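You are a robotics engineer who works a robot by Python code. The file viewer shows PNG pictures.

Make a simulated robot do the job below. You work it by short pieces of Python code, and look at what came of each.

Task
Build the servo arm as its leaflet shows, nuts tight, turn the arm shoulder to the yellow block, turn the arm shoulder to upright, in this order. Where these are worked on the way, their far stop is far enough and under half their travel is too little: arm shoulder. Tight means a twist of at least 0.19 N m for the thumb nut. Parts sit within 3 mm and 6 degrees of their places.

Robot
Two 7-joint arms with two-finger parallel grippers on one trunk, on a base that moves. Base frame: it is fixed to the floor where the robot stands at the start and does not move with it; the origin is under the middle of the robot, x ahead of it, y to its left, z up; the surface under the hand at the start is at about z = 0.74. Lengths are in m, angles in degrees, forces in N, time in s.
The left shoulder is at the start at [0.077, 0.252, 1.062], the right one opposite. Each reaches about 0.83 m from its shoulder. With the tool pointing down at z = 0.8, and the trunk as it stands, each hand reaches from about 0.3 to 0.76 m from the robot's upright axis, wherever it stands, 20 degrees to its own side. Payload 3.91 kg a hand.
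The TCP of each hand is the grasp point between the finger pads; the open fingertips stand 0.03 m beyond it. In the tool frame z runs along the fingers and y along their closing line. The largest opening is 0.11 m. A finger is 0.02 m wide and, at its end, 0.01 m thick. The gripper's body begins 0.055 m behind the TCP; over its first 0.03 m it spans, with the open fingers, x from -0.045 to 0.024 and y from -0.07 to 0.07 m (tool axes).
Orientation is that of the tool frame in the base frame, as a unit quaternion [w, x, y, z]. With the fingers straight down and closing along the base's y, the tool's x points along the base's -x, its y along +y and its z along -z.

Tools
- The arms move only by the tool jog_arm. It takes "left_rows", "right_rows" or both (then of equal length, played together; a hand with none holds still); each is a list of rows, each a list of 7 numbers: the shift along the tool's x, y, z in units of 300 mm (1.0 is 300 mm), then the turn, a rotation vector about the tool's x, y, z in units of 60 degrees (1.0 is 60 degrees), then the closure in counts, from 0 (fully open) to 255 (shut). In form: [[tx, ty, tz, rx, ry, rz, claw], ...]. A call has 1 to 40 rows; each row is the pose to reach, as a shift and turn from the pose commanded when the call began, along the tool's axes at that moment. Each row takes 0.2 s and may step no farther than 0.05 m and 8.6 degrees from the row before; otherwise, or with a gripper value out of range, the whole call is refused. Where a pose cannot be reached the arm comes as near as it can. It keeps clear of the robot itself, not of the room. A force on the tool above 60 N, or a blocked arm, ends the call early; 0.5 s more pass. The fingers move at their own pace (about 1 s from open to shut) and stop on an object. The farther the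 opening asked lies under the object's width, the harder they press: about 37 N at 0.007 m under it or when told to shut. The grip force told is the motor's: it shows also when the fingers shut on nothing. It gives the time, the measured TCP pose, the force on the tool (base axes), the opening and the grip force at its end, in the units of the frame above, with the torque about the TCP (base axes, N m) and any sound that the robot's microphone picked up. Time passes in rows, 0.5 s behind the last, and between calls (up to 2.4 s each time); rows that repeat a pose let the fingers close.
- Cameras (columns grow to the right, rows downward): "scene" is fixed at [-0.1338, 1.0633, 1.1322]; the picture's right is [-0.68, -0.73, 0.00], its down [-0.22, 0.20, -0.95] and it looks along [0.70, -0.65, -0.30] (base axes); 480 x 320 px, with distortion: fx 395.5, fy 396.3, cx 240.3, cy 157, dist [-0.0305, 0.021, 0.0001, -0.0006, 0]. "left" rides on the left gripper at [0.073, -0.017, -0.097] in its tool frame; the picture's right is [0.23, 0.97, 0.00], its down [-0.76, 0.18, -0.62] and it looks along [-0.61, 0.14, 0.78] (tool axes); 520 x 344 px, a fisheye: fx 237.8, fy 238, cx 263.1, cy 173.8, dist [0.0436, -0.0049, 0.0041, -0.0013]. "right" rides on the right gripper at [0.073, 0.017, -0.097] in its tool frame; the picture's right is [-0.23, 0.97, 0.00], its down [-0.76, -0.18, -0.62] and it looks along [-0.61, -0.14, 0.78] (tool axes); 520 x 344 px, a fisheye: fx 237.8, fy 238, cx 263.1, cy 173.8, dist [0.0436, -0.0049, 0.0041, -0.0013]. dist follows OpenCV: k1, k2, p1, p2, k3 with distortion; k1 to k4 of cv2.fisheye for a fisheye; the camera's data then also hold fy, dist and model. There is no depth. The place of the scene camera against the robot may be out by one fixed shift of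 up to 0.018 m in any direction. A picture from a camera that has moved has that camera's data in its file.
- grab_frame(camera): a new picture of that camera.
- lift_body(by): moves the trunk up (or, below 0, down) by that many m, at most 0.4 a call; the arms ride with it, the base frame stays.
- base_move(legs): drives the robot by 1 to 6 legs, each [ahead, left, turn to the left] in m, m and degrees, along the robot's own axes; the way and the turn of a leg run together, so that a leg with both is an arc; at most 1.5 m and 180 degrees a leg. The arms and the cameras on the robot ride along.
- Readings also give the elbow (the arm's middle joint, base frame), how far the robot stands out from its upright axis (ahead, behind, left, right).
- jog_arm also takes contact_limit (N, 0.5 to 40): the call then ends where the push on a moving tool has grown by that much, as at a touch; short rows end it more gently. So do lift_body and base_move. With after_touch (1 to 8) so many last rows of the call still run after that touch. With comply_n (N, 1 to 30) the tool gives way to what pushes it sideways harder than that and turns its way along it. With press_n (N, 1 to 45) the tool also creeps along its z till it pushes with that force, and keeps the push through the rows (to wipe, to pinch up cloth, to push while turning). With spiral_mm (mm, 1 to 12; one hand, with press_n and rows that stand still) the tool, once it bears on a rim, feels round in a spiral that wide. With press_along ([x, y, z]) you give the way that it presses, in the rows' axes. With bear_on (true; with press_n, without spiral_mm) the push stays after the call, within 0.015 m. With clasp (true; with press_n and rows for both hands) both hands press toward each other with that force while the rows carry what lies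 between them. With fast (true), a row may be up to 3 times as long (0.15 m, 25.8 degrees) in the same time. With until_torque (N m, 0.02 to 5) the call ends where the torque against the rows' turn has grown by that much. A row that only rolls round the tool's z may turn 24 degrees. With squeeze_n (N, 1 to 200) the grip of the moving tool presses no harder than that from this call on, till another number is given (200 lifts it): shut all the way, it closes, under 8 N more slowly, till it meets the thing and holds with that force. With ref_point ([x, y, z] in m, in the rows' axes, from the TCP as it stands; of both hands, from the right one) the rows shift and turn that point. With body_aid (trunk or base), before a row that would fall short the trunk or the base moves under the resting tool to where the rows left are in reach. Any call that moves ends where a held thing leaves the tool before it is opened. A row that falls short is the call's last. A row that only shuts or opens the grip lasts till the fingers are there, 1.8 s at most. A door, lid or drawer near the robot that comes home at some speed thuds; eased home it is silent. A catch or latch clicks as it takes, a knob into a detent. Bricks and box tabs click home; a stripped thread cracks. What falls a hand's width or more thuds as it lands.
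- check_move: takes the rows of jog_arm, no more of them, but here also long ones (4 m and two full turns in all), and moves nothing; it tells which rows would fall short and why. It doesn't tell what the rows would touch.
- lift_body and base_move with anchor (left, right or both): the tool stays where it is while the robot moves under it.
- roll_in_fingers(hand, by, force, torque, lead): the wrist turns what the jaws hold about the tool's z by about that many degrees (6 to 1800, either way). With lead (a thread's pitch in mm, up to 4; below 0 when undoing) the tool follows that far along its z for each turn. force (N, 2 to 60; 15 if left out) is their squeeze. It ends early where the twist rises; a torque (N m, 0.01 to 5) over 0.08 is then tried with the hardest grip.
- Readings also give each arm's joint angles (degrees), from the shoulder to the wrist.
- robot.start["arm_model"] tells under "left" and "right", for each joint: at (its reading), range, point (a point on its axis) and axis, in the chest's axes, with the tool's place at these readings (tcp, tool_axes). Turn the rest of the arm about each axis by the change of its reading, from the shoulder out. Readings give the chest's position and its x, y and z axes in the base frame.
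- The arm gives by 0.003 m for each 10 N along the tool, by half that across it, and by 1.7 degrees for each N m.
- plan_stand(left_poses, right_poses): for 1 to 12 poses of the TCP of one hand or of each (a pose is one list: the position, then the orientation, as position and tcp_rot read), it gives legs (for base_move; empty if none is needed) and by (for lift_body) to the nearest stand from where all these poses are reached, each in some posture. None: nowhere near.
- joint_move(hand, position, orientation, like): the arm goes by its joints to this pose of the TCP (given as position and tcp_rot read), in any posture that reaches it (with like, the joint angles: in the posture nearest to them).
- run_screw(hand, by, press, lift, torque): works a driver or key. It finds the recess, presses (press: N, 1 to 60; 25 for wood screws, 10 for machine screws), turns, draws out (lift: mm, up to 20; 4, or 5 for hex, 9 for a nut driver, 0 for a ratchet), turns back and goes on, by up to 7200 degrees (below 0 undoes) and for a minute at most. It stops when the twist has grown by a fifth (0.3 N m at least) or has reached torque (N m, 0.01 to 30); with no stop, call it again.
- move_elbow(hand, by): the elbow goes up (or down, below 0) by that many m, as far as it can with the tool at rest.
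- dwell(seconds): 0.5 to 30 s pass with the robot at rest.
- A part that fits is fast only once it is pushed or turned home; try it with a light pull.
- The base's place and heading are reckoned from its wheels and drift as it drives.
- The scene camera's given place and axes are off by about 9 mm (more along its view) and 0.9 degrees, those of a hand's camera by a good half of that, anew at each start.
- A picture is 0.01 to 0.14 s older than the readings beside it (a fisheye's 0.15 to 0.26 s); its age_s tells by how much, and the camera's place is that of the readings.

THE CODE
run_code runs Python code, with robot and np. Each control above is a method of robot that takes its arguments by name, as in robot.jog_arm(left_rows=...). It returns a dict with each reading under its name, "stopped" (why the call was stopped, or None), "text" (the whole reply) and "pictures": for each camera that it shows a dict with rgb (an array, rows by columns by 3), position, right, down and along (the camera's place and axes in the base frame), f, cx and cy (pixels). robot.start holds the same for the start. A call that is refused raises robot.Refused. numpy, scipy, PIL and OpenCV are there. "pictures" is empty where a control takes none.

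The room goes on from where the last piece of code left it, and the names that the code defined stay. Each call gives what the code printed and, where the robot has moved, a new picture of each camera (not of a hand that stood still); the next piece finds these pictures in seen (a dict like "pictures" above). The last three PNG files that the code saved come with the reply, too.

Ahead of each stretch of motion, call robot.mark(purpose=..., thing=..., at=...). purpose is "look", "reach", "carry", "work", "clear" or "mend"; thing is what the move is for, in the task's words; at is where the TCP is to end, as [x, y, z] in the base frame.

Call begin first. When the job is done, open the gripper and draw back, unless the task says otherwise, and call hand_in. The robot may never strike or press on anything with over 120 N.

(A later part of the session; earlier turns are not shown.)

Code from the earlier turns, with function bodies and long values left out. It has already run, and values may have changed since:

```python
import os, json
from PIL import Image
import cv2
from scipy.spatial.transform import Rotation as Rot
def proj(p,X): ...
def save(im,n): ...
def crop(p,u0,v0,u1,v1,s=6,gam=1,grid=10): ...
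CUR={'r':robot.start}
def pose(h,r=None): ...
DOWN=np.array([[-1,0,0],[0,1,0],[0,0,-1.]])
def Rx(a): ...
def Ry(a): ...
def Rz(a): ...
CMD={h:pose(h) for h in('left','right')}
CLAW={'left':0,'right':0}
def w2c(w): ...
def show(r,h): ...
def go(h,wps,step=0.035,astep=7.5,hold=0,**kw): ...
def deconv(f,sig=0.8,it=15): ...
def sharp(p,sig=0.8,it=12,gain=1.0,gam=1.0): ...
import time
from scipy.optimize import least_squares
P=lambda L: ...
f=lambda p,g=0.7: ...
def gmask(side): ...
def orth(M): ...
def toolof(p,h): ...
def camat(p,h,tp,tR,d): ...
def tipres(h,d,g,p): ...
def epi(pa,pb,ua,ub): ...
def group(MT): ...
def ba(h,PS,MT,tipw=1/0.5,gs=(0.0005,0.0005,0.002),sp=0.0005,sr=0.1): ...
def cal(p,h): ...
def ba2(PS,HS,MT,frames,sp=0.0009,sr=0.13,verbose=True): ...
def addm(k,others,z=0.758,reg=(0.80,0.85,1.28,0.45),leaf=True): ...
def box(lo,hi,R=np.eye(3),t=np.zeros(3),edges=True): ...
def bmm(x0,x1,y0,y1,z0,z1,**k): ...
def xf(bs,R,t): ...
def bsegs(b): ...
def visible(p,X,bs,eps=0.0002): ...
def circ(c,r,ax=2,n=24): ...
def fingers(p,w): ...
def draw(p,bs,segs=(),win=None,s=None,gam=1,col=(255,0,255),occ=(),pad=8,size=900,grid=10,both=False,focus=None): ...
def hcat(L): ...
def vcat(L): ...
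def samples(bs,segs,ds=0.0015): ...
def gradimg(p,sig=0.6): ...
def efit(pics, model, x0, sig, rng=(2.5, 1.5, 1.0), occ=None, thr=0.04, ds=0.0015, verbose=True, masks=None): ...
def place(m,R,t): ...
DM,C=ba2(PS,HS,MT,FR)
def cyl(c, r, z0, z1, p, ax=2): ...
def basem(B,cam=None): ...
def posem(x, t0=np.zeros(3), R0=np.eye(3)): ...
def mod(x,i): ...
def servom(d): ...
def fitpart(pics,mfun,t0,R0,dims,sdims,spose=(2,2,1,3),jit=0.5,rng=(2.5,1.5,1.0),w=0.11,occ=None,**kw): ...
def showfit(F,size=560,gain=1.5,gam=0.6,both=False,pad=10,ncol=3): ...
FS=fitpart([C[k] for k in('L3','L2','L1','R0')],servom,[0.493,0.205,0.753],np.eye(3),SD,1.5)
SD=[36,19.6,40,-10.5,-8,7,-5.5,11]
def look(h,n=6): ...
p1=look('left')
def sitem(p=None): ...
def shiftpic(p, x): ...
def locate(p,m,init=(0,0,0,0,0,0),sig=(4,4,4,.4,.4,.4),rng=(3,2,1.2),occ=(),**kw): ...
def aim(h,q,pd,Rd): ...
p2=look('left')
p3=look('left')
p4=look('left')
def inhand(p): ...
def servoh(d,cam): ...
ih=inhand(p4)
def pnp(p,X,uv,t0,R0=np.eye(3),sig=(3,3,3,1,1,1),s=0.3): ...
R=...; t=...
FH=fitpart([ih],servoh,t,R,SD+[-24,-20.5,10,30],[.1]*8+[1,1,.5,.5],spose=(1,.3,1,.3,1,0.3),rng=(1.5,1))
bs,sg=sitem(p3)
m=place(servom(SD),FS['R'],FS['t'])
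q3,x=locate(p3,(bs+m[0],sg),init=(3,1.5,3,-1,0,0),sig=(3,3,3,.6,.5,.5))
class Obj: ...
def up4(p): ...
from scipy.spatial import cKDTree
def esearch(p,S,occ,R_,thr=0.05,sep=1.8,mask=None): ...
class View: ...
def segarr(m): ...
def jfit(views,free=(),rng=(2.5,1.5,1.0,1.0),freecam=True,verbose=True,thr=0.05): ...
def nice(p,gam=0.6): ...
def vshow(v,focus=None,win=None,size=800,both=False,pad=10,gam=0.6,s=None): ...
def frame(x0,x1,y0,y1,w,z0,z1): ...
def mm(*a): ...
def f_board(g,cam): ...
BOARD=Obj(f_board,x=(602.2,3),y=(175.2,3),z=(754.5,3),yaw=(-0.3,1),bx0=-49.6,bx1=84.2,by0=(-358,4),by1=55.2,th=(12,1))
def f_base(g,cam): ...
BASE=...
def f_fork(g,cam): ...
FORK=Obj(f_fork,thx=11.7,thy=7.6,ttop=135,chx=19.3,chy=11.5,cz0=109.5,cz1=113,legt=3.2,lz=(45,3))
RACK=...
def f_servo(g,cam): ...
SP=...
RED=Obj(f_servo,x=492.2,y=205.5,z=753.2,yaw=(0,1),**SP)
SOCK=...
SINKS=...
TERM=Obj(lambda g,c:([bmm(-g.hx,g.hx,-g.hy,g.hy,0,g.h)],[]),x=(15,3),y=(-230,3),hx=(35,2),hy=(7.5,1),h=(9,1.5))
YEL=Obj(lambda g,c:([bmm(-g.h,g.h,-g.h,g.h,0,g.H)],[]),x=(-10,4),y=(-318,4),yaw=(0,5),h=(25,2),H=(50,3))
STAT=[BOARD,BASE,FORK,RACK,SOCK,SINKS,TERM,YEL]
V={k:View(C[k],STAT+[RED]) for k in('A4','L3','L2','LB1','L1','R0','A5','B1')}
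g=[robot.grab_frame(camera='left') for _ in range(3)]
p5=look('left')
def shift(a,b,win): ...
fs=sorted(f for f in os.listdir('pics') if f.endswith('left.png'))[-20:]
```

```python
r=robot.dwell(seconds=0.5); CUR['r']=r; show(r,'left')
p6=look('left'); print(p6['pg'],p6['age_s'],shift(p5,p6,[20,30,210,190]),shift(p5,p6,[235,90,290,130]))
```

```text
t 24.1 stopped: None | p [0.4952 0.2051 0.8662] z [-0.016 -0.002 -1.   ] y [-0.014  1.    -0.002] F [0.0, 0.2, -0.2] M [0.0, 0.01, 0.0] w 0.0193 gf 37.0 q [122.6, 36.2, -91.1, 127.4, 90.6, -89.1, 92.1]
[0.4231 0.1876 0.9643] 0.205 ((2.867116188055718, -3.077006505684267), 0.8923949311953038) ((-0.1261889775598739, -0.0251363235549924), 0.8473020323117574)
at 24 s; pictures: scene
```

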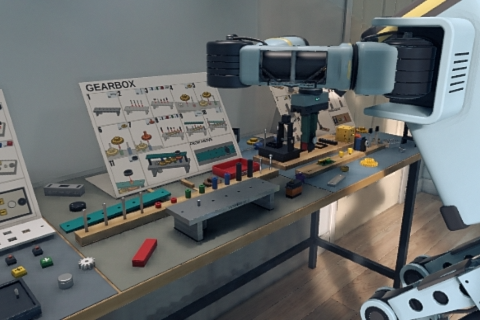

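```python
SOCK.set(x=12,y=-103);SINKS.set(x=12,y=-183);TERM.set(x=12,y=-240)
REDH=Obj(f_servo,x=(3.5,2),y=(0,.3),z=(-55.6,2),yaw=(0,.3),pitch=(0,1),roll=(0,.3),**{k:(v[0],0) for k,v in SP.items()})
loose=(4,4,4,1.2,.7,.7)
for k in V: V[k].sig=np.array(loose,float); V[k].x0=np.zeros(6)
del V['L6']
V['L8']=View(p6,STAT,sig=(.7,.7,.7,.2,.2,.2),held=[REDH])
for k in('R0','L1'): V[k].sig=np.array([1.5,1.5,.7,.2,.2,.2])
V['L7'].x=np.array([0,0,0,0,0,0.]); V['L7'].held=[]
for k in ('L5','L7','L8'): save(vshow(V[k],win=[10,20,330,230],s=4),k+'.png')
```

```text
at 24 s; pictures: L5.png, L7.png, L8.png
```

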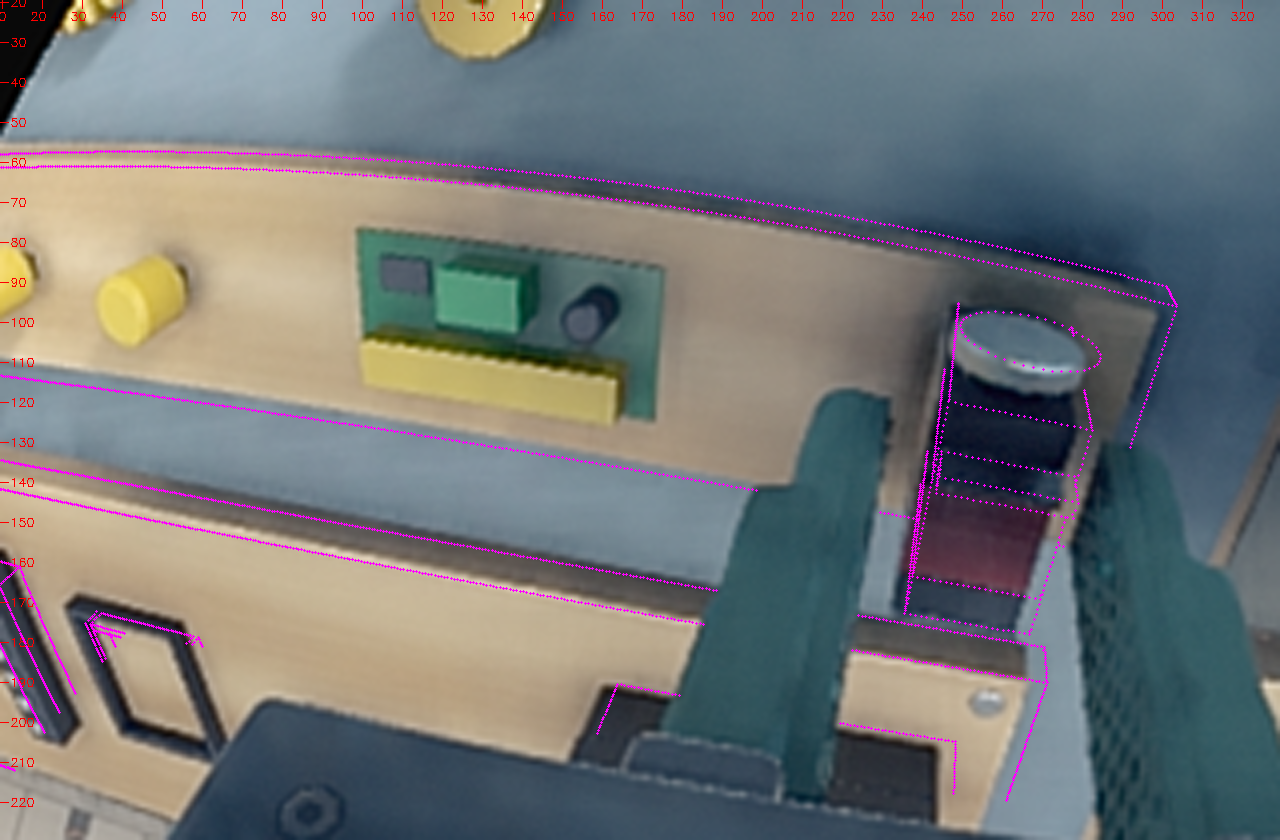

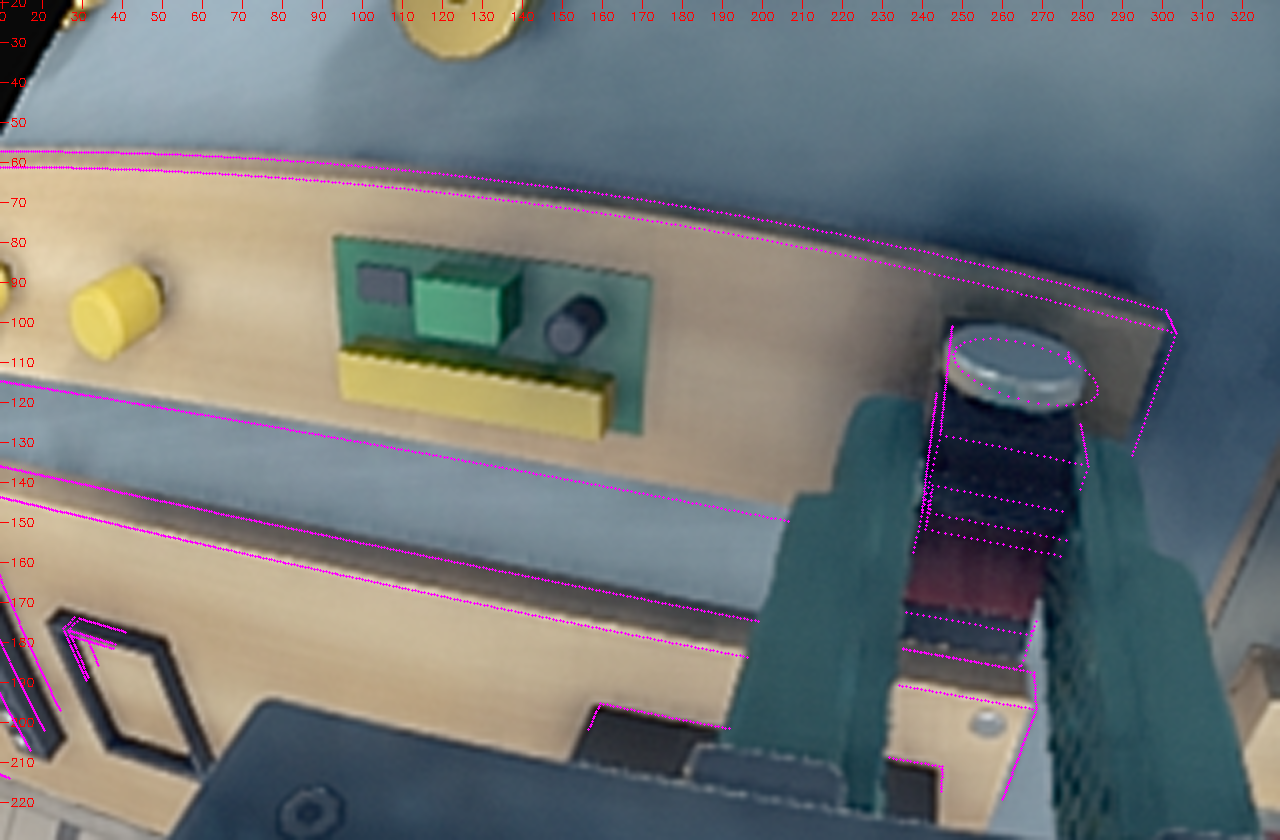

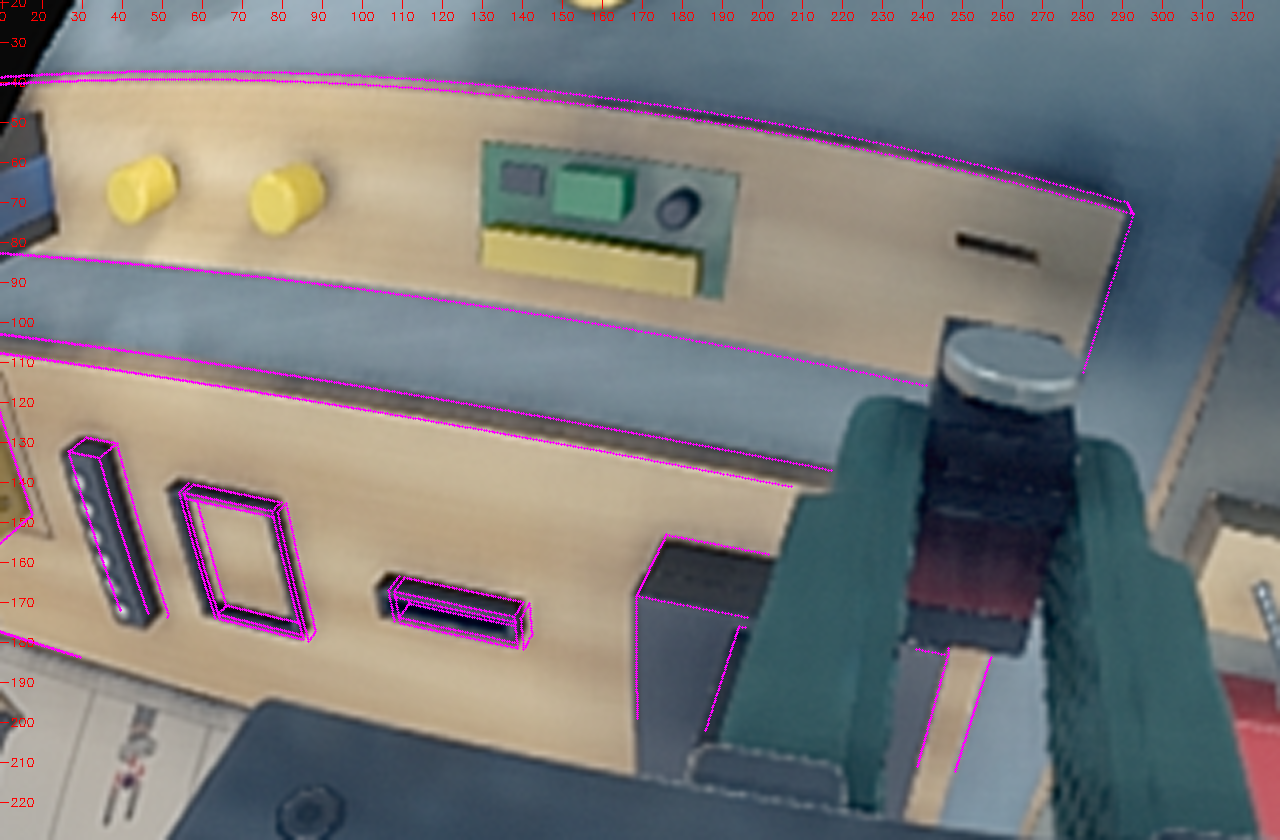

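```python
V['L5'].x=np.array([1.,2.5,1.5,-.3,0,0]); V['L7'].x=np.array([1.5,0.5,0.5,0,0,0])
SOCK.set(x=12.5,y=-105);SINKS.set(x=12.5,y=-185);TERM.set(x=12.5,y=-243)
BLUE=Obj(f_servo,x=(491,3),y=(-74.5,4),z=(753.2,1),yaw=(0,1),**SP)
def f_green(g,cam):
    return [bmm(-g.hx,g.hx,-g.hy,g.hy,0,g.t),bmm(g.yx0,g.yx1,-g.yhy,g.yhy,g.t,g.yh),bmm(g.gx0,g.gx1,g.gy0,g.gy1,g.t,g.gh)],[]
GREEN=Obj(f_green,x=(492.5,3),y=(117,3),z=(753.2,1),yaw=(0,2),hx=14.5,hy=31,t=(1.6,.3),yx0=5,yx1=13,yhy=26,yh=10,gx0=-11,gx1=-3,gy0=-9,gy1=6,gh=11)
def f_pin(g,cam):
    return [bmm(-g.r*.7,g.r*.7,-g.r*.7,g.r*.7,g.z0,g.h,edges=False)],cyl([0,0,0],g.r*1e-3,g.z0*1e-3+.001,g.h*1e-3-.001,cam)+circ(mm(0,0,g.h),g.r*1e-3,2,12)
PIN1=Obj(f_pin,x=(492.5,3),y=(38,4),z=(753.2,0),r=7,z0=(3,0),h=(18,2)); PIN2=Obj(f_pin,x=(492.5,3),y=(-12,4),z=(753.2,0),r=7,z0=(3,0),h=(18,2))
t0=time.time()
vs=list(V.values())
jfit(vs,STAT+[RED],rng=(3,2,1.5),verbose=False)
for v in vs: v.objs+= [BLUE,GREEN,PIN1,PIN2]
print(time.time()-t0)
save(vshow(V['L8'],win=[0,20,330,230],s=4),'a.png');save(vshow(V['R0'],win=[170,50,440,210],s=5),'b.png');save(vshow(V['A5'],win=[330,0,520,160],s=6),'c.png')
```

```text
6.71631121635437
at 24 s; pictures: a.png, b.png, c.png
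```

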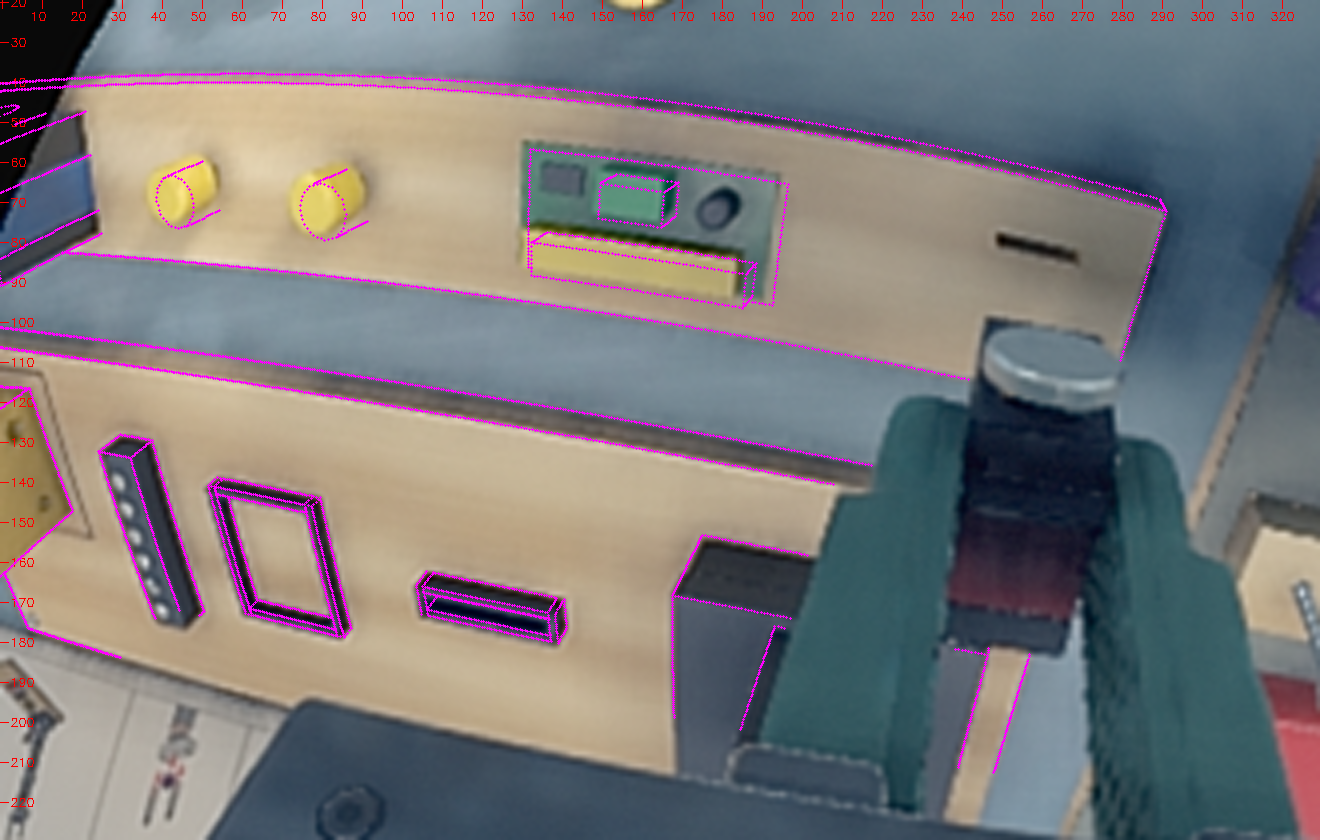

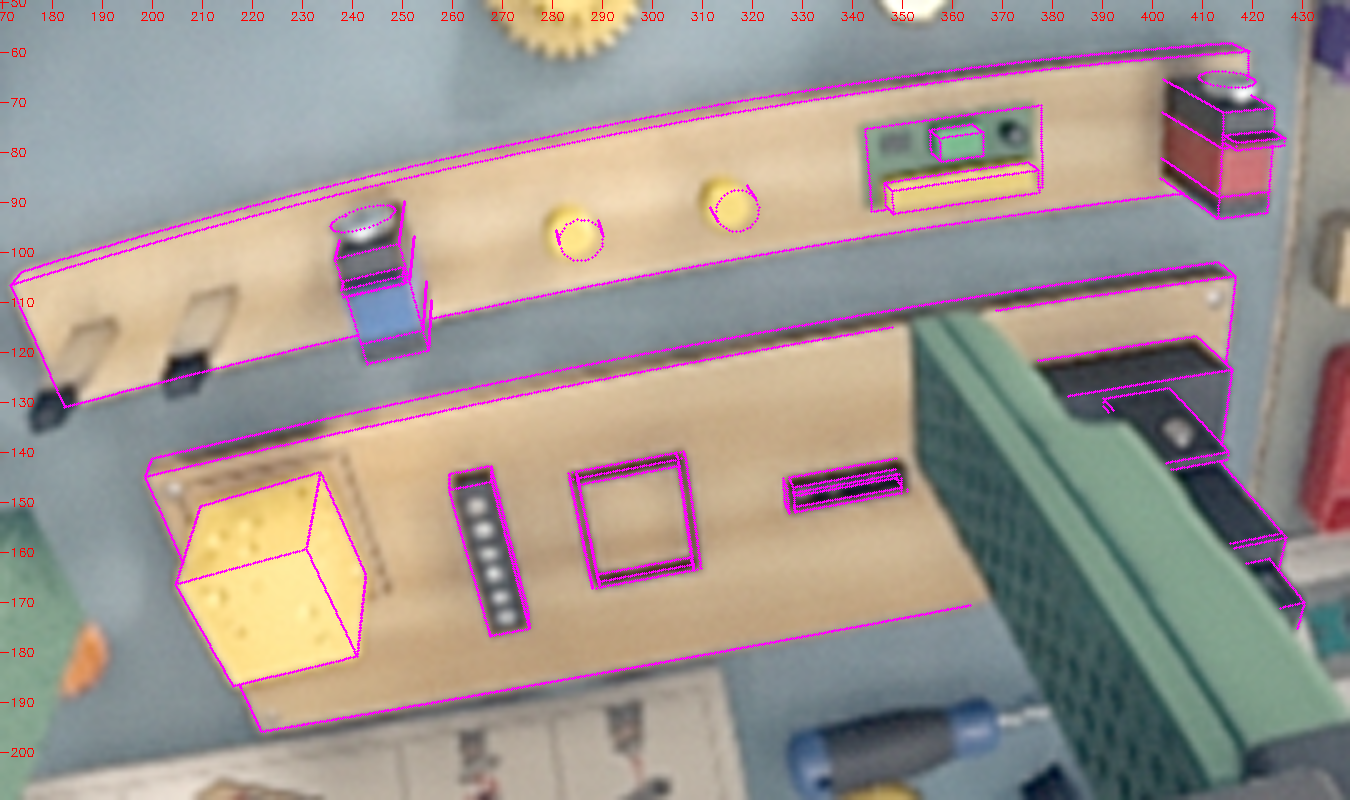

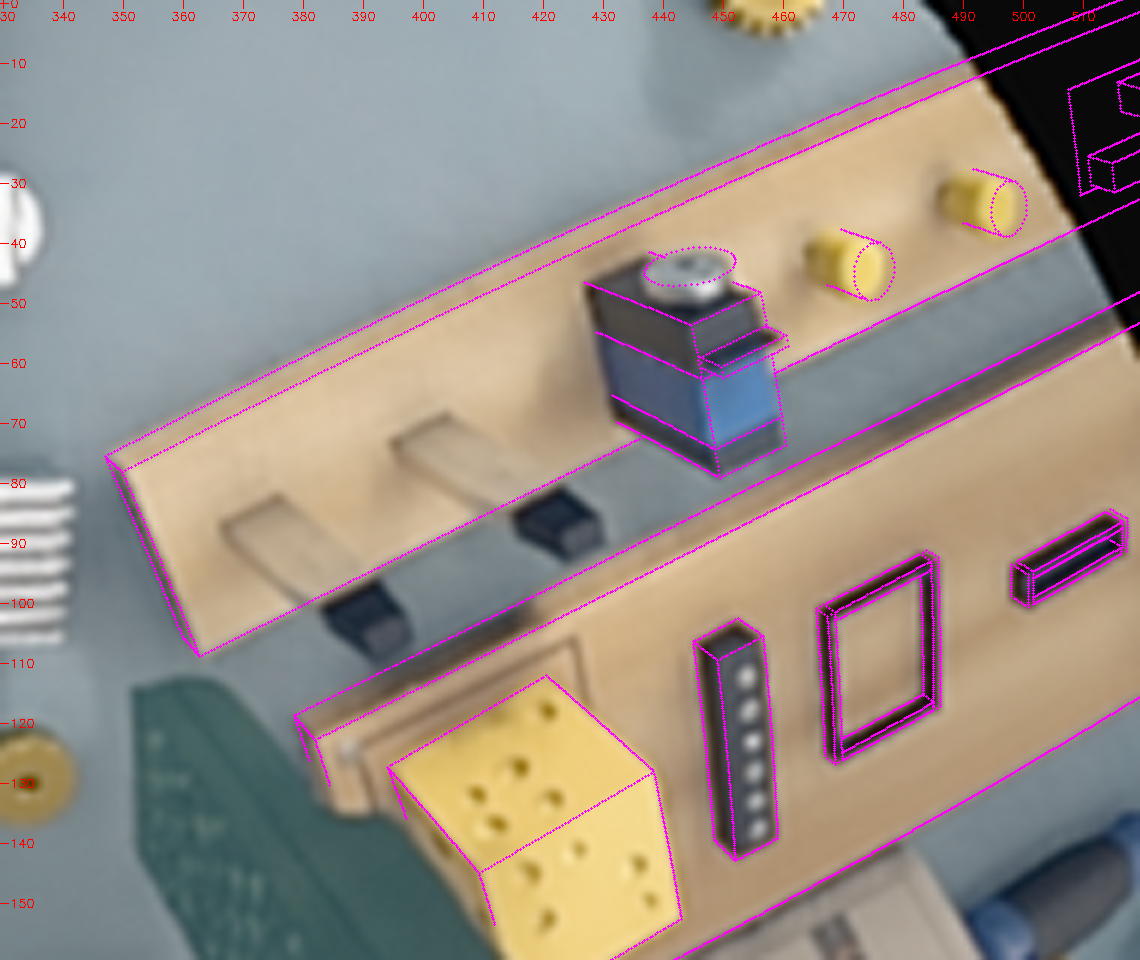

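```python
GREEN.set(x=490.5,y=115); PIN1.set(x=490.5,y=36);PIN2.set(x=490.5,y=-14)
ALL=STAT+[RED,BLUE,GREEN,PIN1,PIN2]
jfit(vs,ALL,rng=(2,1.5,1,1)); print(list(V))
def tofr(q,o):  # pose of a world object in the hand frame (z up, x ahead at DOWN)
    R,t=o.pose(); M=DOWN@q['tR'].T; return M@R,M@(t-q['tp'])
def ypr(R): return np.round(Rot.from_matrix(R).as_euler('ZYX',degrees=True),2)
R,t=tofr(V['L7'].q,RED); print(t,ypr(R))
for k in SP: REDH.set(**{k:(RED.v[k],0)})
REDH.set(x=(t[0]*1e3,1),z=(t[2]*1e3,1),pitch=(ypr(R)[1],.5),yaw=(0,.5),roll=(0,.5))
vh=View(inhand(p6),[REDH]); jfit([vh],[REDH],freecam=False,rng=(2,1,1))
save(hcat([vshow(vh,size=700),vshow(V['L7'],focus=[RED],size=700)]),'a.png')
```

```text
x=601.51(0.6) y=174.64(0.6) z=755.20(0.5) yaw=-0.14(0.1) bx0=-50.64(0.1) bx1=83.36(0.2) by0=-359.77(0.6) by1=54.85(0.1) th=13.12(0.1)
   px0=-27.69(0.1) px1=75.55(0.2) phy=39.71(0.1) ph=27.40(0.1) kx0=21.07(0.1) kx1=24.17(0.1) khy=13.37(0.1) ktop=71.08(0.5) qx=51.79(0.2) qhx=18.69(0.2) qhy=10.91(0.1) qw=2.04(0.1) qh=8.46(0.4) sx=56.32(0.1) sy=28.56(0.2) sr=2.08(0.1)
   thx=12.08(0.1) thy=7.54(0.1) ttop=134.44(0.3) chx=19.22(0.1) chy=12.03(0.1) cz0=109.84(0.3) cz1=112.65(0.2) legt=2.91(0.1) lz=45.55(0.9)
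   z=-2.06(0.2) x0=-135.54(0.2) x1=-85.23(0.2) y0=-379.11(0.6) y1=55.18(0.1) th=12.10(0.2)
   x=9.77(0.1) y=-105.29(0.3) hx=3.18(0.2) hy=20.89(0.3) w=2.35(0.2) h=7.06(0.8)
   x=10.00(0.1) y=-185.53(0.3) hx=22.55(0.1) hy=18.54(0.1) w=2.80(0.1) h=4.70(0.3)
   x=9.88(0.2) y=-241.66(0.4) hx=34.55(0.1) hy=7.75(0.1) h=10.96(0.1)
   x=-10.39(0.2) y=-317.73(0.5) yaw=4.03(0.2) h=24.44(0.1) H=48.83(0.2)
   x=491.30(0.5) y=204.87(0.5) z=751.90(0.8) yaw=-0.08(0.2) L=35.89(0.1) W=19.41(0.1) H=41.14(0.7) e0=-10.41(0.1) eh=7.59(0.2) r0=-6.13(0.1) r1=10.52(0.1) hx0=-24.70(0.2) hr=9.20(0.1) hz=28.48(0.7)
   x=490.63(0.7) y=-75.43(0.7) z=753.36(0.5) yaw=0.27(0.4) L=36.07(0.2) W=19.62(0.2) H=39.46(0.3) e0=-10.49(0.3) eh=7.26(0.4) r0=-6.25(0.2) r1=10.48(0.1) hx0=-23.49(0.3) hr=11.60(0.4) hz=31.00(0.7)
   x=490.93(0.5) y=114.87(0.5) z=753.67(0.5) yaw=-0.04(0.1) hx=15.21(0.1) hy=31.02(0.1) t=0.80(0.2) yx0=3.42(0.1) yx1=12.48(0.1) yhy=25.77(0.1) yh=9.22(0.2) gx0=-12.57(0.1) gx1=-2.83(0.1) gy0=-8.17(0.1) gy1=7.70(0.1) gh=10.22(0.2)
   x=491.05(0.6) y=34.70(0.6) r=7.45(0.1) h=16.85(0.6)
   x=490.09(0.6) y=-15.54(0.7) r=6.43(0.1) h=18.05(0.5)
view 0 [ 0.37 -1.2  -0.02  0.15  0.27 -0.01] sd [0.69 0.74 0.45 0.1  0.06 0.07] n 1132 med 0.13
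view 1 [ 0.1  -1.03  0.91  0.12  0.24  0.21] sd [0.67 0.64 0.43 0.1  0.06 0.05] n 986 med 0.15
view 2 [ 2.    1.41  0.28  0.08  0.48 -0.2 ] sd [0.69 0.63 0.54 0.1  0.07 0.05] n 644 med 0.16
view 3 [-0.34 -1.33 -0.41  0.06  0.16  0.05] sd [0.94 1.09 0.76 0.13 0.09 0.11] n 410 med 0.14
view 4 [-0.28 -0.83 -0.73 -0.01  0.13 -0.07] sd [0.73 0.67 0.54 0.1  0.08 0.06] n 694 med 0.12
view 5 [ 0.13 -0.64  0.22  0.1   0.14 -0.08] sd [0.71 0.81 0.5  0.1  0.08 0.08] n 947 med 0.13
view 6 [-0.28  0.58 -1.21  0.12 -0.18 -0.24] sd [1.01 1.22 0.95 0.13 0.12 0.13] n 654 med 0.14
view 7 [ 1.09 -0.51  0.3   0.09  0.32 -0.02] sd [0.9  0.87 0.68 0.11 0.12 0.09] n 678 med 0.13
view 8 [ 4.24  3.55  4.88 -1.63  0.6  -0.4 ] sd [0.52 0.52 0.4  0.1  0.08 0.04] n 1302 med 0.13
view 9 [-4.69 -0.35  3.79  0.12 -0.91  0.35] sd [0.57 0.54 0.41 0.11 0.12 0.07] n 459 med 0.23
view 10 [ 1.    0.66  0.38  0.03  0.2  -0.1 ] sd [0.53 0.52 0.39 0.1  0.09 0.05] n 924 med 0.14
view 11 [ 0.15  0.56  0.31 -0.09  0.14 -0.15] sd [0.5  0.5  0.39 0.1  0.08 0.05] n 1071 med 0.12
['A4', 'L3', 'L2', 'LB1', 'L1', 'R0', 'A5', 'B1', 'L4', 'L5', 'L7', 'L8']
[ 0.00312425 -0.00016395 -0.05370261] [-0.93 -1.13  0.1 ]
   x=3.04(0.2) y=-0.11(0.1) z=-53.73(0.2) yaw=0.59(0.2) pitch=-1.13(0.2) roll=0.19(0.2)
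view 0 [ 0.  0.  0. -0. -0.  0.] sd [0. 0. 0. 0. 0. 0.] n 154 med 0.24
at 24 s; pictures: a.png
```

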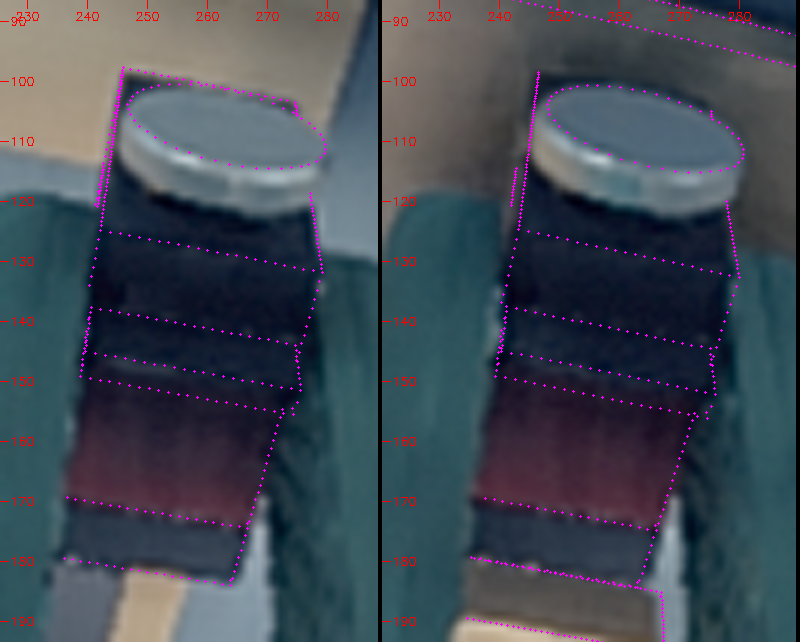

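```python
def handfor(H,Rw,tw):
    # tool pose that puts held object H (pose in hand frame) at world pose Rw,tw
    Rh,th=H.pose(); M=Rw@Rh.T; return np.array(tw)-M@th, M@DOWN
def onb(x,y,z):
    R,t=BOARD.pose(); return t+R@mm(x,y,z)
RB=BOARD.pose()[0]
REDH.set(z=-52.9,H=40.3,hz=27.7,yaw=0.2,roll=0.1)
tgt=onb(51.8,0,27.4); pg,Rg=handfor(REDH,RB,tgt); print(pg,ypr(Rg@DOWN.T))
r=go('left',[([0.52,0.2,0.945],None,None),([0.56,0.19,0.968],None,None),([0.635,0.177,0.968],Rg,None),(pg+[0,0,0.115],Rg,None),(pg+[0,0,0.06],Rg,None),(pg+[0,0,0.021],Rg,None,0.02)],step=0.035,hold=2)
p7=look('left'); v=View(p7,STAT+[GREEN,PIN1,PIN2],sig=(1.2,1.2,1.2,.25,.25,.25),held=[REDH]); jfit([v],rng=(2,1.2,1))
save(vshow(v,win=[60,0,340,230],s=5),'a.png')
```

```text
[0.65131058 0.17473407 0.83555306] [-0.34  1.13 -0.1 ]
t 27.2 stopped: None | p [0.6508 0.1765 0.8576] z [-0.016  0.    -1.   ] y [ 0.006  1.    -0.   ] F [0.0, 0.1, -0.5] M [-0.02, 0.0, 0.01] w 0.0193 gf 37.1 q [121.2, 23.3, -90.9, 89.5, 90.0, -89.1, 66.1]
   > left joints allow a turn about the tool's z of: [230.0, -100.0]
view 0 [0.27 0.44 0.74 0.02 0.07 0.18] sd [0.1  0.05 0.09 0.03 0.05 0.02] n 909 med 0.25
at 27 s; pictures: scene, left, a.png
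```

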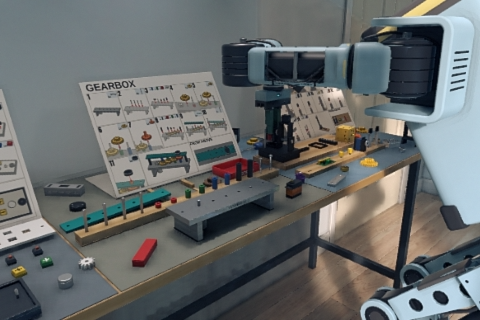

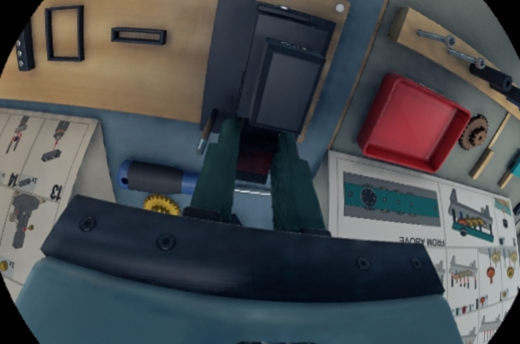

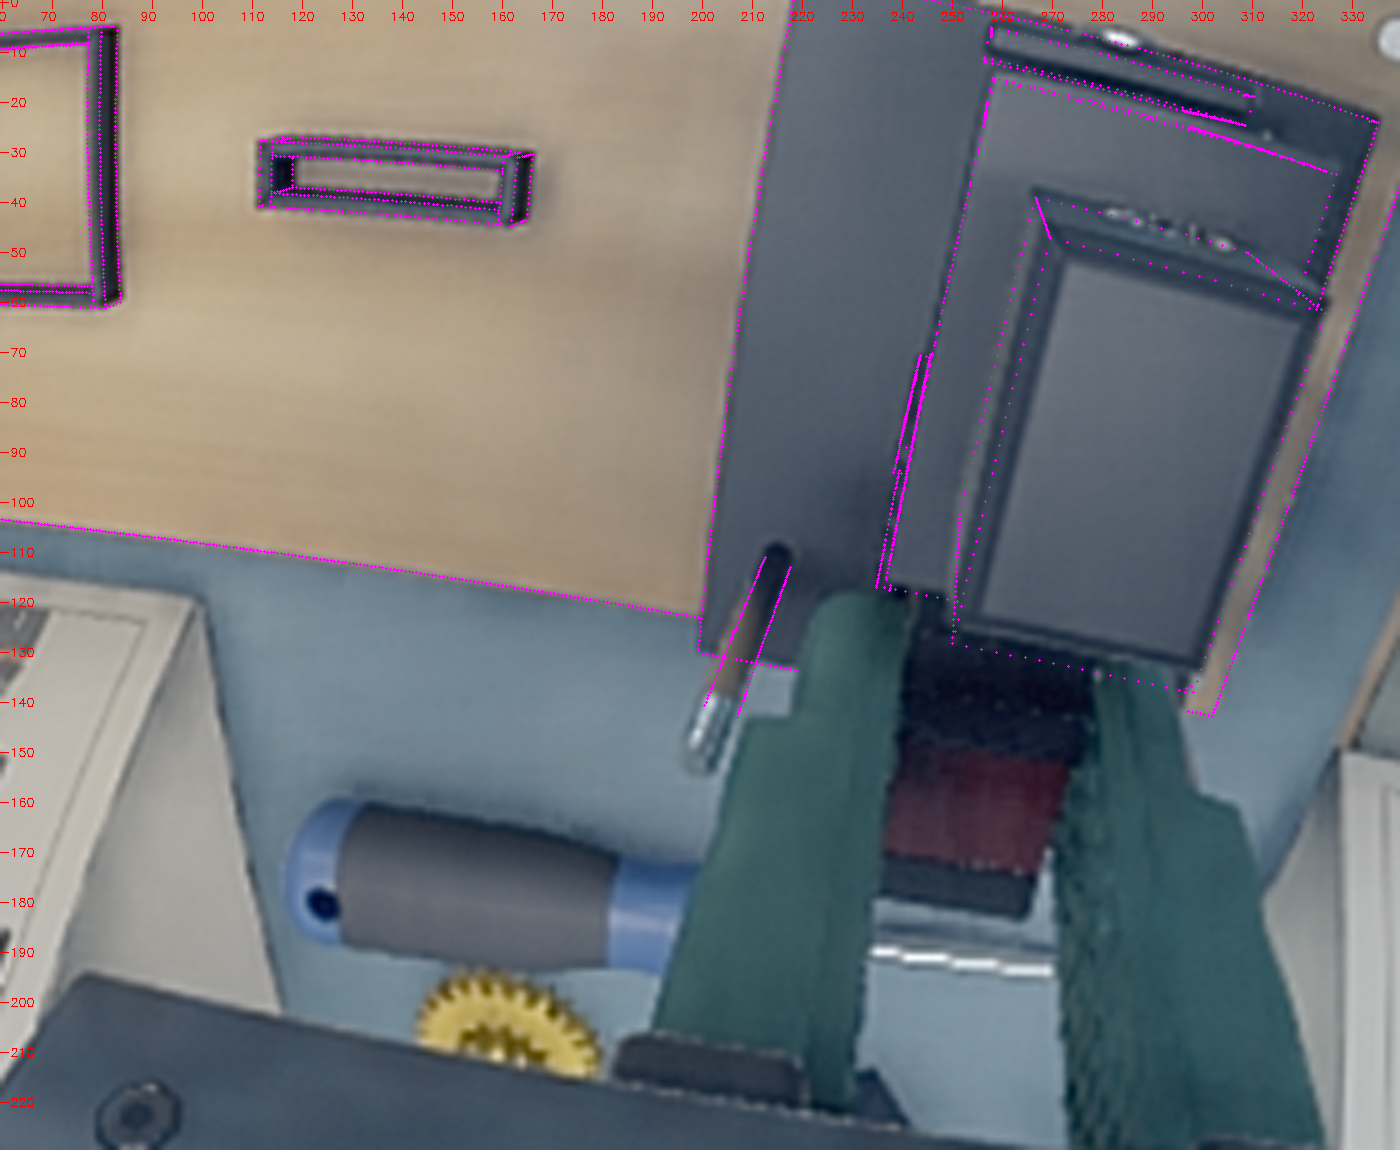

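```python
V['L9']=v
q=v.q; print(q['tp'],ypr(q['tR']@DOWN.T))
pc,Rc=aim('left',q,pg,Rg); print(pc)
OFF={'left':q['tp']-p7['tp']}
r=go('left',[(pc+[0,0,0.013],Rc,None,0.005),(pc+[0,0,0.010],Rc,None,0.002),(pc+[0,0,-0.003],Rc,None,0.003)],contact_limit=6)
print('above goal mm',(pose('left')[0]+OFF['left']-pg)*1e3)
```

```text
[0.65131917 0.17635712 0.85647655] [-0.14  1.11  0.11]
[0.65130199 0.17311101 0.83562957]
t 29.1 stopped: stopped in row 7 (left hand): the force on the tool changed by as much as was asked; the commanded pose now lies on the row's line, as far along as the tool got | p [0.6521 0.1741 0.8441] z [-0.018  0.    -1.   ] y [ 0.004  1.    -0.   ] F [0.1, -0.6, 0.3] M [0.04, 0.06, -0.02] w 0.0193 gf 36.7 q [119.9, 23.0, -91.3, 89.2, 88.8, -88.3, 66.2]
   > left joints allow a turn about the tool's z of: [230.0, -100.0]
   > stopped in row 7 (left hand): the force on the tool changed by as much as was asked; the commanded pose now lies on the row's line, as far along as the tool got
above goal mm [0.92379397 0.14332389 9.24573533]
at 29 s; pictures: scene, left
```

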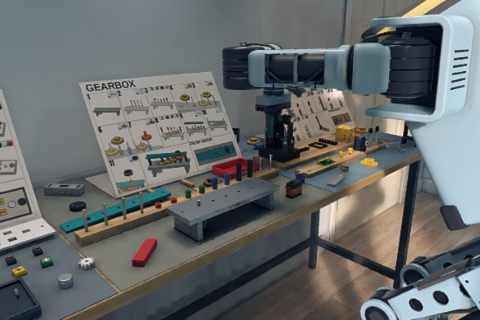

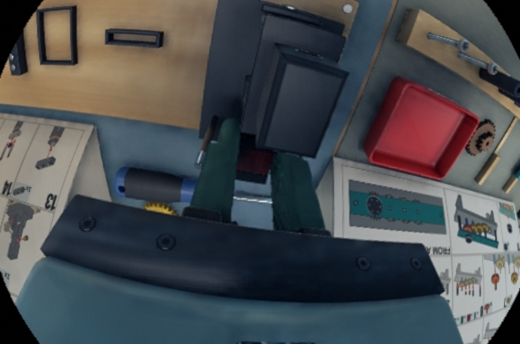

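```python
robot.mark(purpose='work',thing='red shoulder servo',at=list(map(float,pg)))
def spiral(h,mm_=3,N=15,along=None,n=2):
    kw={} if along is None else {'press_along':[float(a) for a in CMD[h][1].T@np.array(along,float)]}
    r=robot.jog_arm(**{h+'_rows':[[0,0,0,0,0,0,CLAW[h]]]*n},press_n=N,spiral_mm=mm_,**kw); CUR['r']=r; CMD[h]=pose(h,r); show(r,h); return r
r=spiral('left',3,18)
print('above goal mm',(pose('left')[0]+OFF['left']-pg)*1e3)
```

```text
t 31.6 stopped: stopped in row 2 (left hand): it sank and bears again, or is held from two sides; the commanded pose is now the measured one | p [0.651  0.1746 0.8365] z [-0.02   0.002 -1.   ] y [0.016 1.    0.002] F [-1.6, 1.2, 1.0] M [0.02, 0.12, -0.06] w 0.0193 gf 36.8 q [118.9, 22.9, -91.2, 89.1, 88.0, -87.9, 65.4]
   > left joints allow a turn about the tool's z of: [230.0, -100.0]
   > the left tool went since the first touch: [-0.0006, 0.0002, -0.008]
   > stopped in row 2 (left hand): it sank and bears again, or is held from two sides; the commanded pose is now the measured one
above goal mm [-0.17620603  0.64332389  1.64573533]
at 32 s; pictures: scene, left
```

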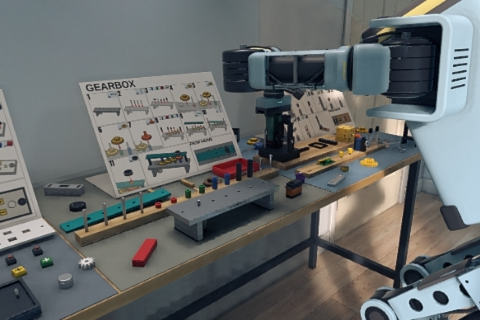

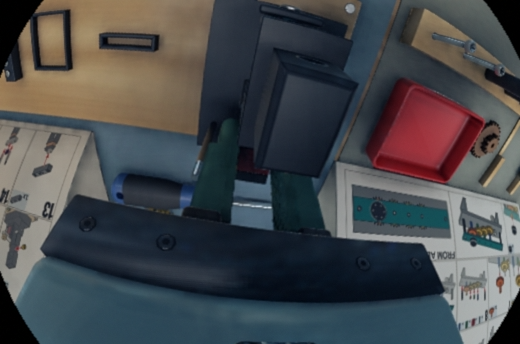

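```python
p0_=CMD['left'][0].copy()
r=go('left',[(p0_+[0,0,0.002],None,None,0.001)],hold=2)
print(pose('left')[0]-p0_)
```

```text
t 32.5 stopped: None | p [0.6507 0.1749 0.8368] z [-0.018  0.    -1.   ] y [ 0.016  1.    -0.   ] F [0.1, 0.1, -0.9] M [0.02, 0.0, -0.02] w 0.0193 gf 37.0 q [119.0, 23.0, -91.2, 89.4, 87.9, -87.9, 65.7]
   > left joints allow a turn about the tool's z of: [230.0, -100.0]
[-0.0003  0.0003  0.0003]
at 33 s; pictures: scene
```

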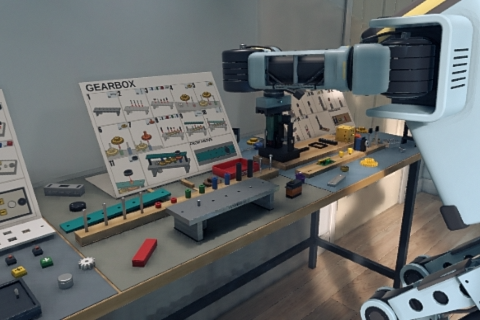

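```python
r=go('left',[(p0_+[0,0,0.0045],None,None,0.001)],hold=2,contact_limit=4)
print(pose('left')[0]-p0_)
```

```text
t 33.7 stopped: None | p [0.6507 0.1742 0.8386] z [-0.02  0.   -1.  ] y [ 0.016  1.    -0.   ] F [-2.9, -0.1, -1.1] M [0.0, 0.12, -0.02] w 0.0193 gf 37.1 q [119.2, 23.0, -91.0, 89.1, 88.2, -88.3, 65.5]
   > left joints allow a turn about the tool's z of: [230.0, -100.0]
[-0.0003 -0.0004  0.0021]
at 34 s; pictures: scene
```

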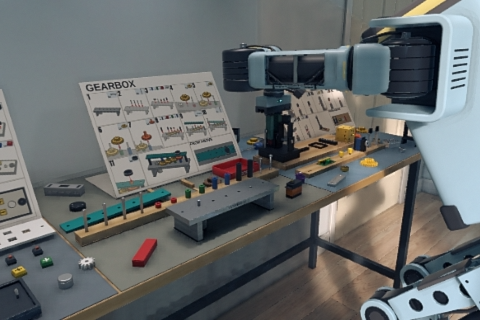

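```python
def press(h,N,along=None,n=4,**kw):
    if along is not None: kw['press_along']=[float(a) for a in CMD[h][1].T@np.array(along,float)]
    r=robot.jog_arm(**{h+'_rows':[[0,0,0,0,0,0,CLAW[h]]]*n},press_n=N,**kw); CUR['r']=r; CMD[h]=pose(h,r); show(r,h); return r
r=press('left',28,n=5)
print(pose('left')[0]-p0_)
p8=look('left'); vh=View(inhand(p8),[REDH]); 
save(hcat([crop(nice(p6),215,130,300,200,9),crop(nice(p8),215,130,300,200,9)]),'a.png')
```

```text
t 34.9 stopped: None | p [0.6511 0.174  0.8371] z [-0.016 -0.002 -1.   ] y [ 0.014  1.    -0.002] F [-3.2, 3.2, 26.8] M [0.13, 0.26, 0.0] w 0.0193 gf 37.3 q [118.5, 22.9, -90.9, 89.0, 87.5, -87.9, 65.4]
   > left joints allow a turn about the tool's z of: [230.0, -110.0]
[ 0.0001 -0.0006  0.0006]
at 35 s; pictures: scene, left, a.png
```

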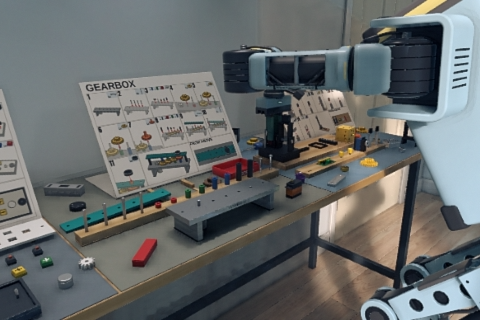

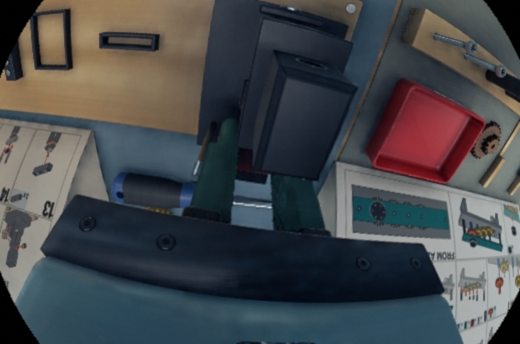

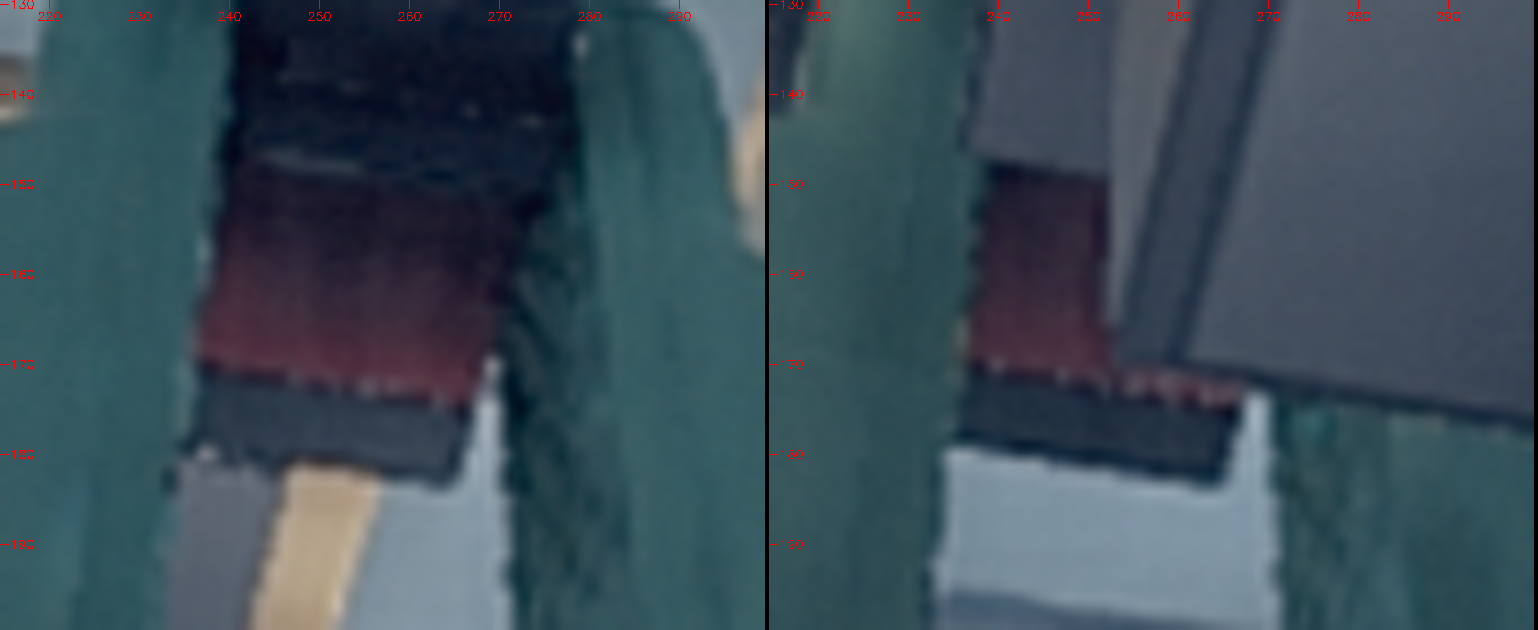

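```python
p1_=CMD['left'][0].copy()
r=go('left',[(p1_+[0,0,0.004],None,None,0.001)],hold=1,contact_limit=4)
print(pose('left')[0]-p0_)
```

```text
t 36.1 stopped: None | p [0.6511 0.174  0.8371] z [-0.016 -0.002 -1.   ] y [ 0.014  1.    -0.002] F [-1.8, 3.4, 18.7] M [0.11, 0.13, -0.04] w 0.0193 gf 37.2 q [118.5, 23.0, -90.8, 89.1, 87.5, -88.0, 65.5]
   > left joints allow a turn about the tool's z of: [230.0, -110.0]
[ 0.0001 -0.0006  0.0006]
at 36 s; pictures: scene
```

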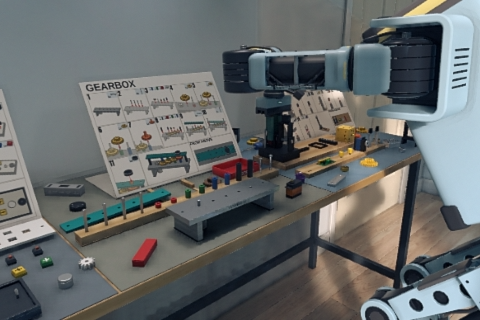

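```python
r=go('left',[(p1_+[0,0,0.010],None,None,0.003),(p1_+[0,0,0.0145],None,None,0.0015)],hold=1,contact_limit=4)
print(pose('left')[0]-p0_)
```

```text
t 37.5 stopped: None | p [0.6512 0.174  0.8371] z [-0.018 -0.002 -1.   ] y [ 0.016  1.    -0.002] F [0.3, 0.9, -0.5] M [-0.01, -0.03, 0.01] w 0.0193 gf 36.9 q [118.5, 23.1, -90.7, 89.4, 87.4, -88.1, 65.7]
   > left joints allow a turn about the tool's z of: [230.0, -110.0]
[ 0.0002 -0.0006  0.0006]
at 38 s; pictures: scene
```

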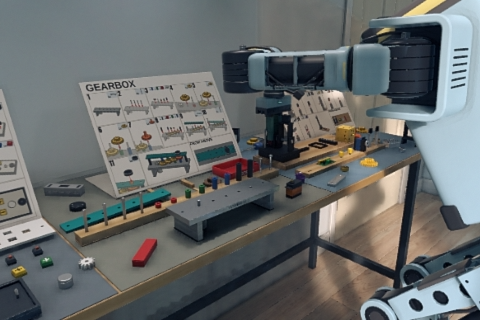

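```python
r=go('left',[(p1_+[0,0,0.0185],None,None,0.002)],hold=1,contact_limit=4)
print(pose('left')[0]-p0_)
```

```text
t 38.3 stopped: None | p [0.6496 0.1744 0.8411] z [-0.018 -0.002 -1.   ] y [ 0.016  1.    -0.002] F [-0.6, -0.1, -1.4] M [0.01, 0.01, 0.01] w 0.0193 gf 36.8 q [118.9, 23.1, -90.4, 89.5, 87.7, -88.6, 65.7]
   > left joints allow a turn about the tool's z of: [230.0, -100.0]
[-0.0014 -0.0002  0.0046]
at 38 s; pictures: scene, left
```

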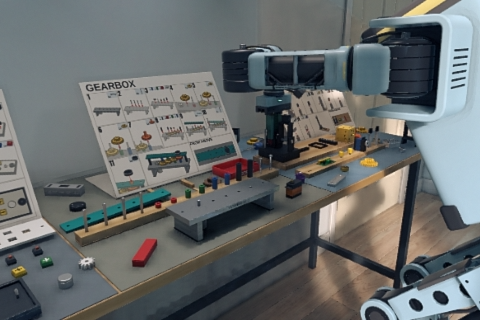

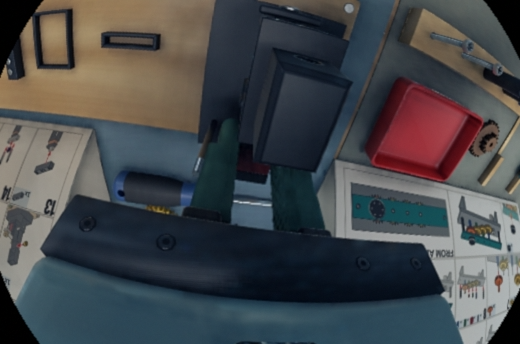

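```python
robot.mark(purpose='carry',thing='red shoulder servo',at=[0.651,0.174,0.837])
pc=CMD['left'][0]
r=go('left',[(pc+[0.0008,0,-0.009],None,None,0.002)],contact_limit=5)
print(pose('left')[0]-p0_)
```

```text
t 39.8 stopped: stopped in row 5 (left hand): the force on the tool changed by as much as was asked; the commanded pose now lies on the row's line, as far along as the tool got | p [0.652  0.1743 0.8361] z [-0.016 -0.002 -1.   ] y [ 0.014  1.    -0.002] F [-0.4, -0.1, 0.4] M [-0.01, 0.03, 0.01] w 0.0193 gf 37.1 q [118.4, 23.1, -90.4, 89.4, 87.3, -88.3, 65.7]
   > left joints allow a turn about the tool's z of: [230.0, -110.0]
   > stopped in row 5 (left hand): the force on the tool changed by as much as was asked; the commanded pose now lies on the row's line, as far along as the tool got
[ 0.001  -0.0003 -0.0004]
at 40 s; pictures: scene, left
```

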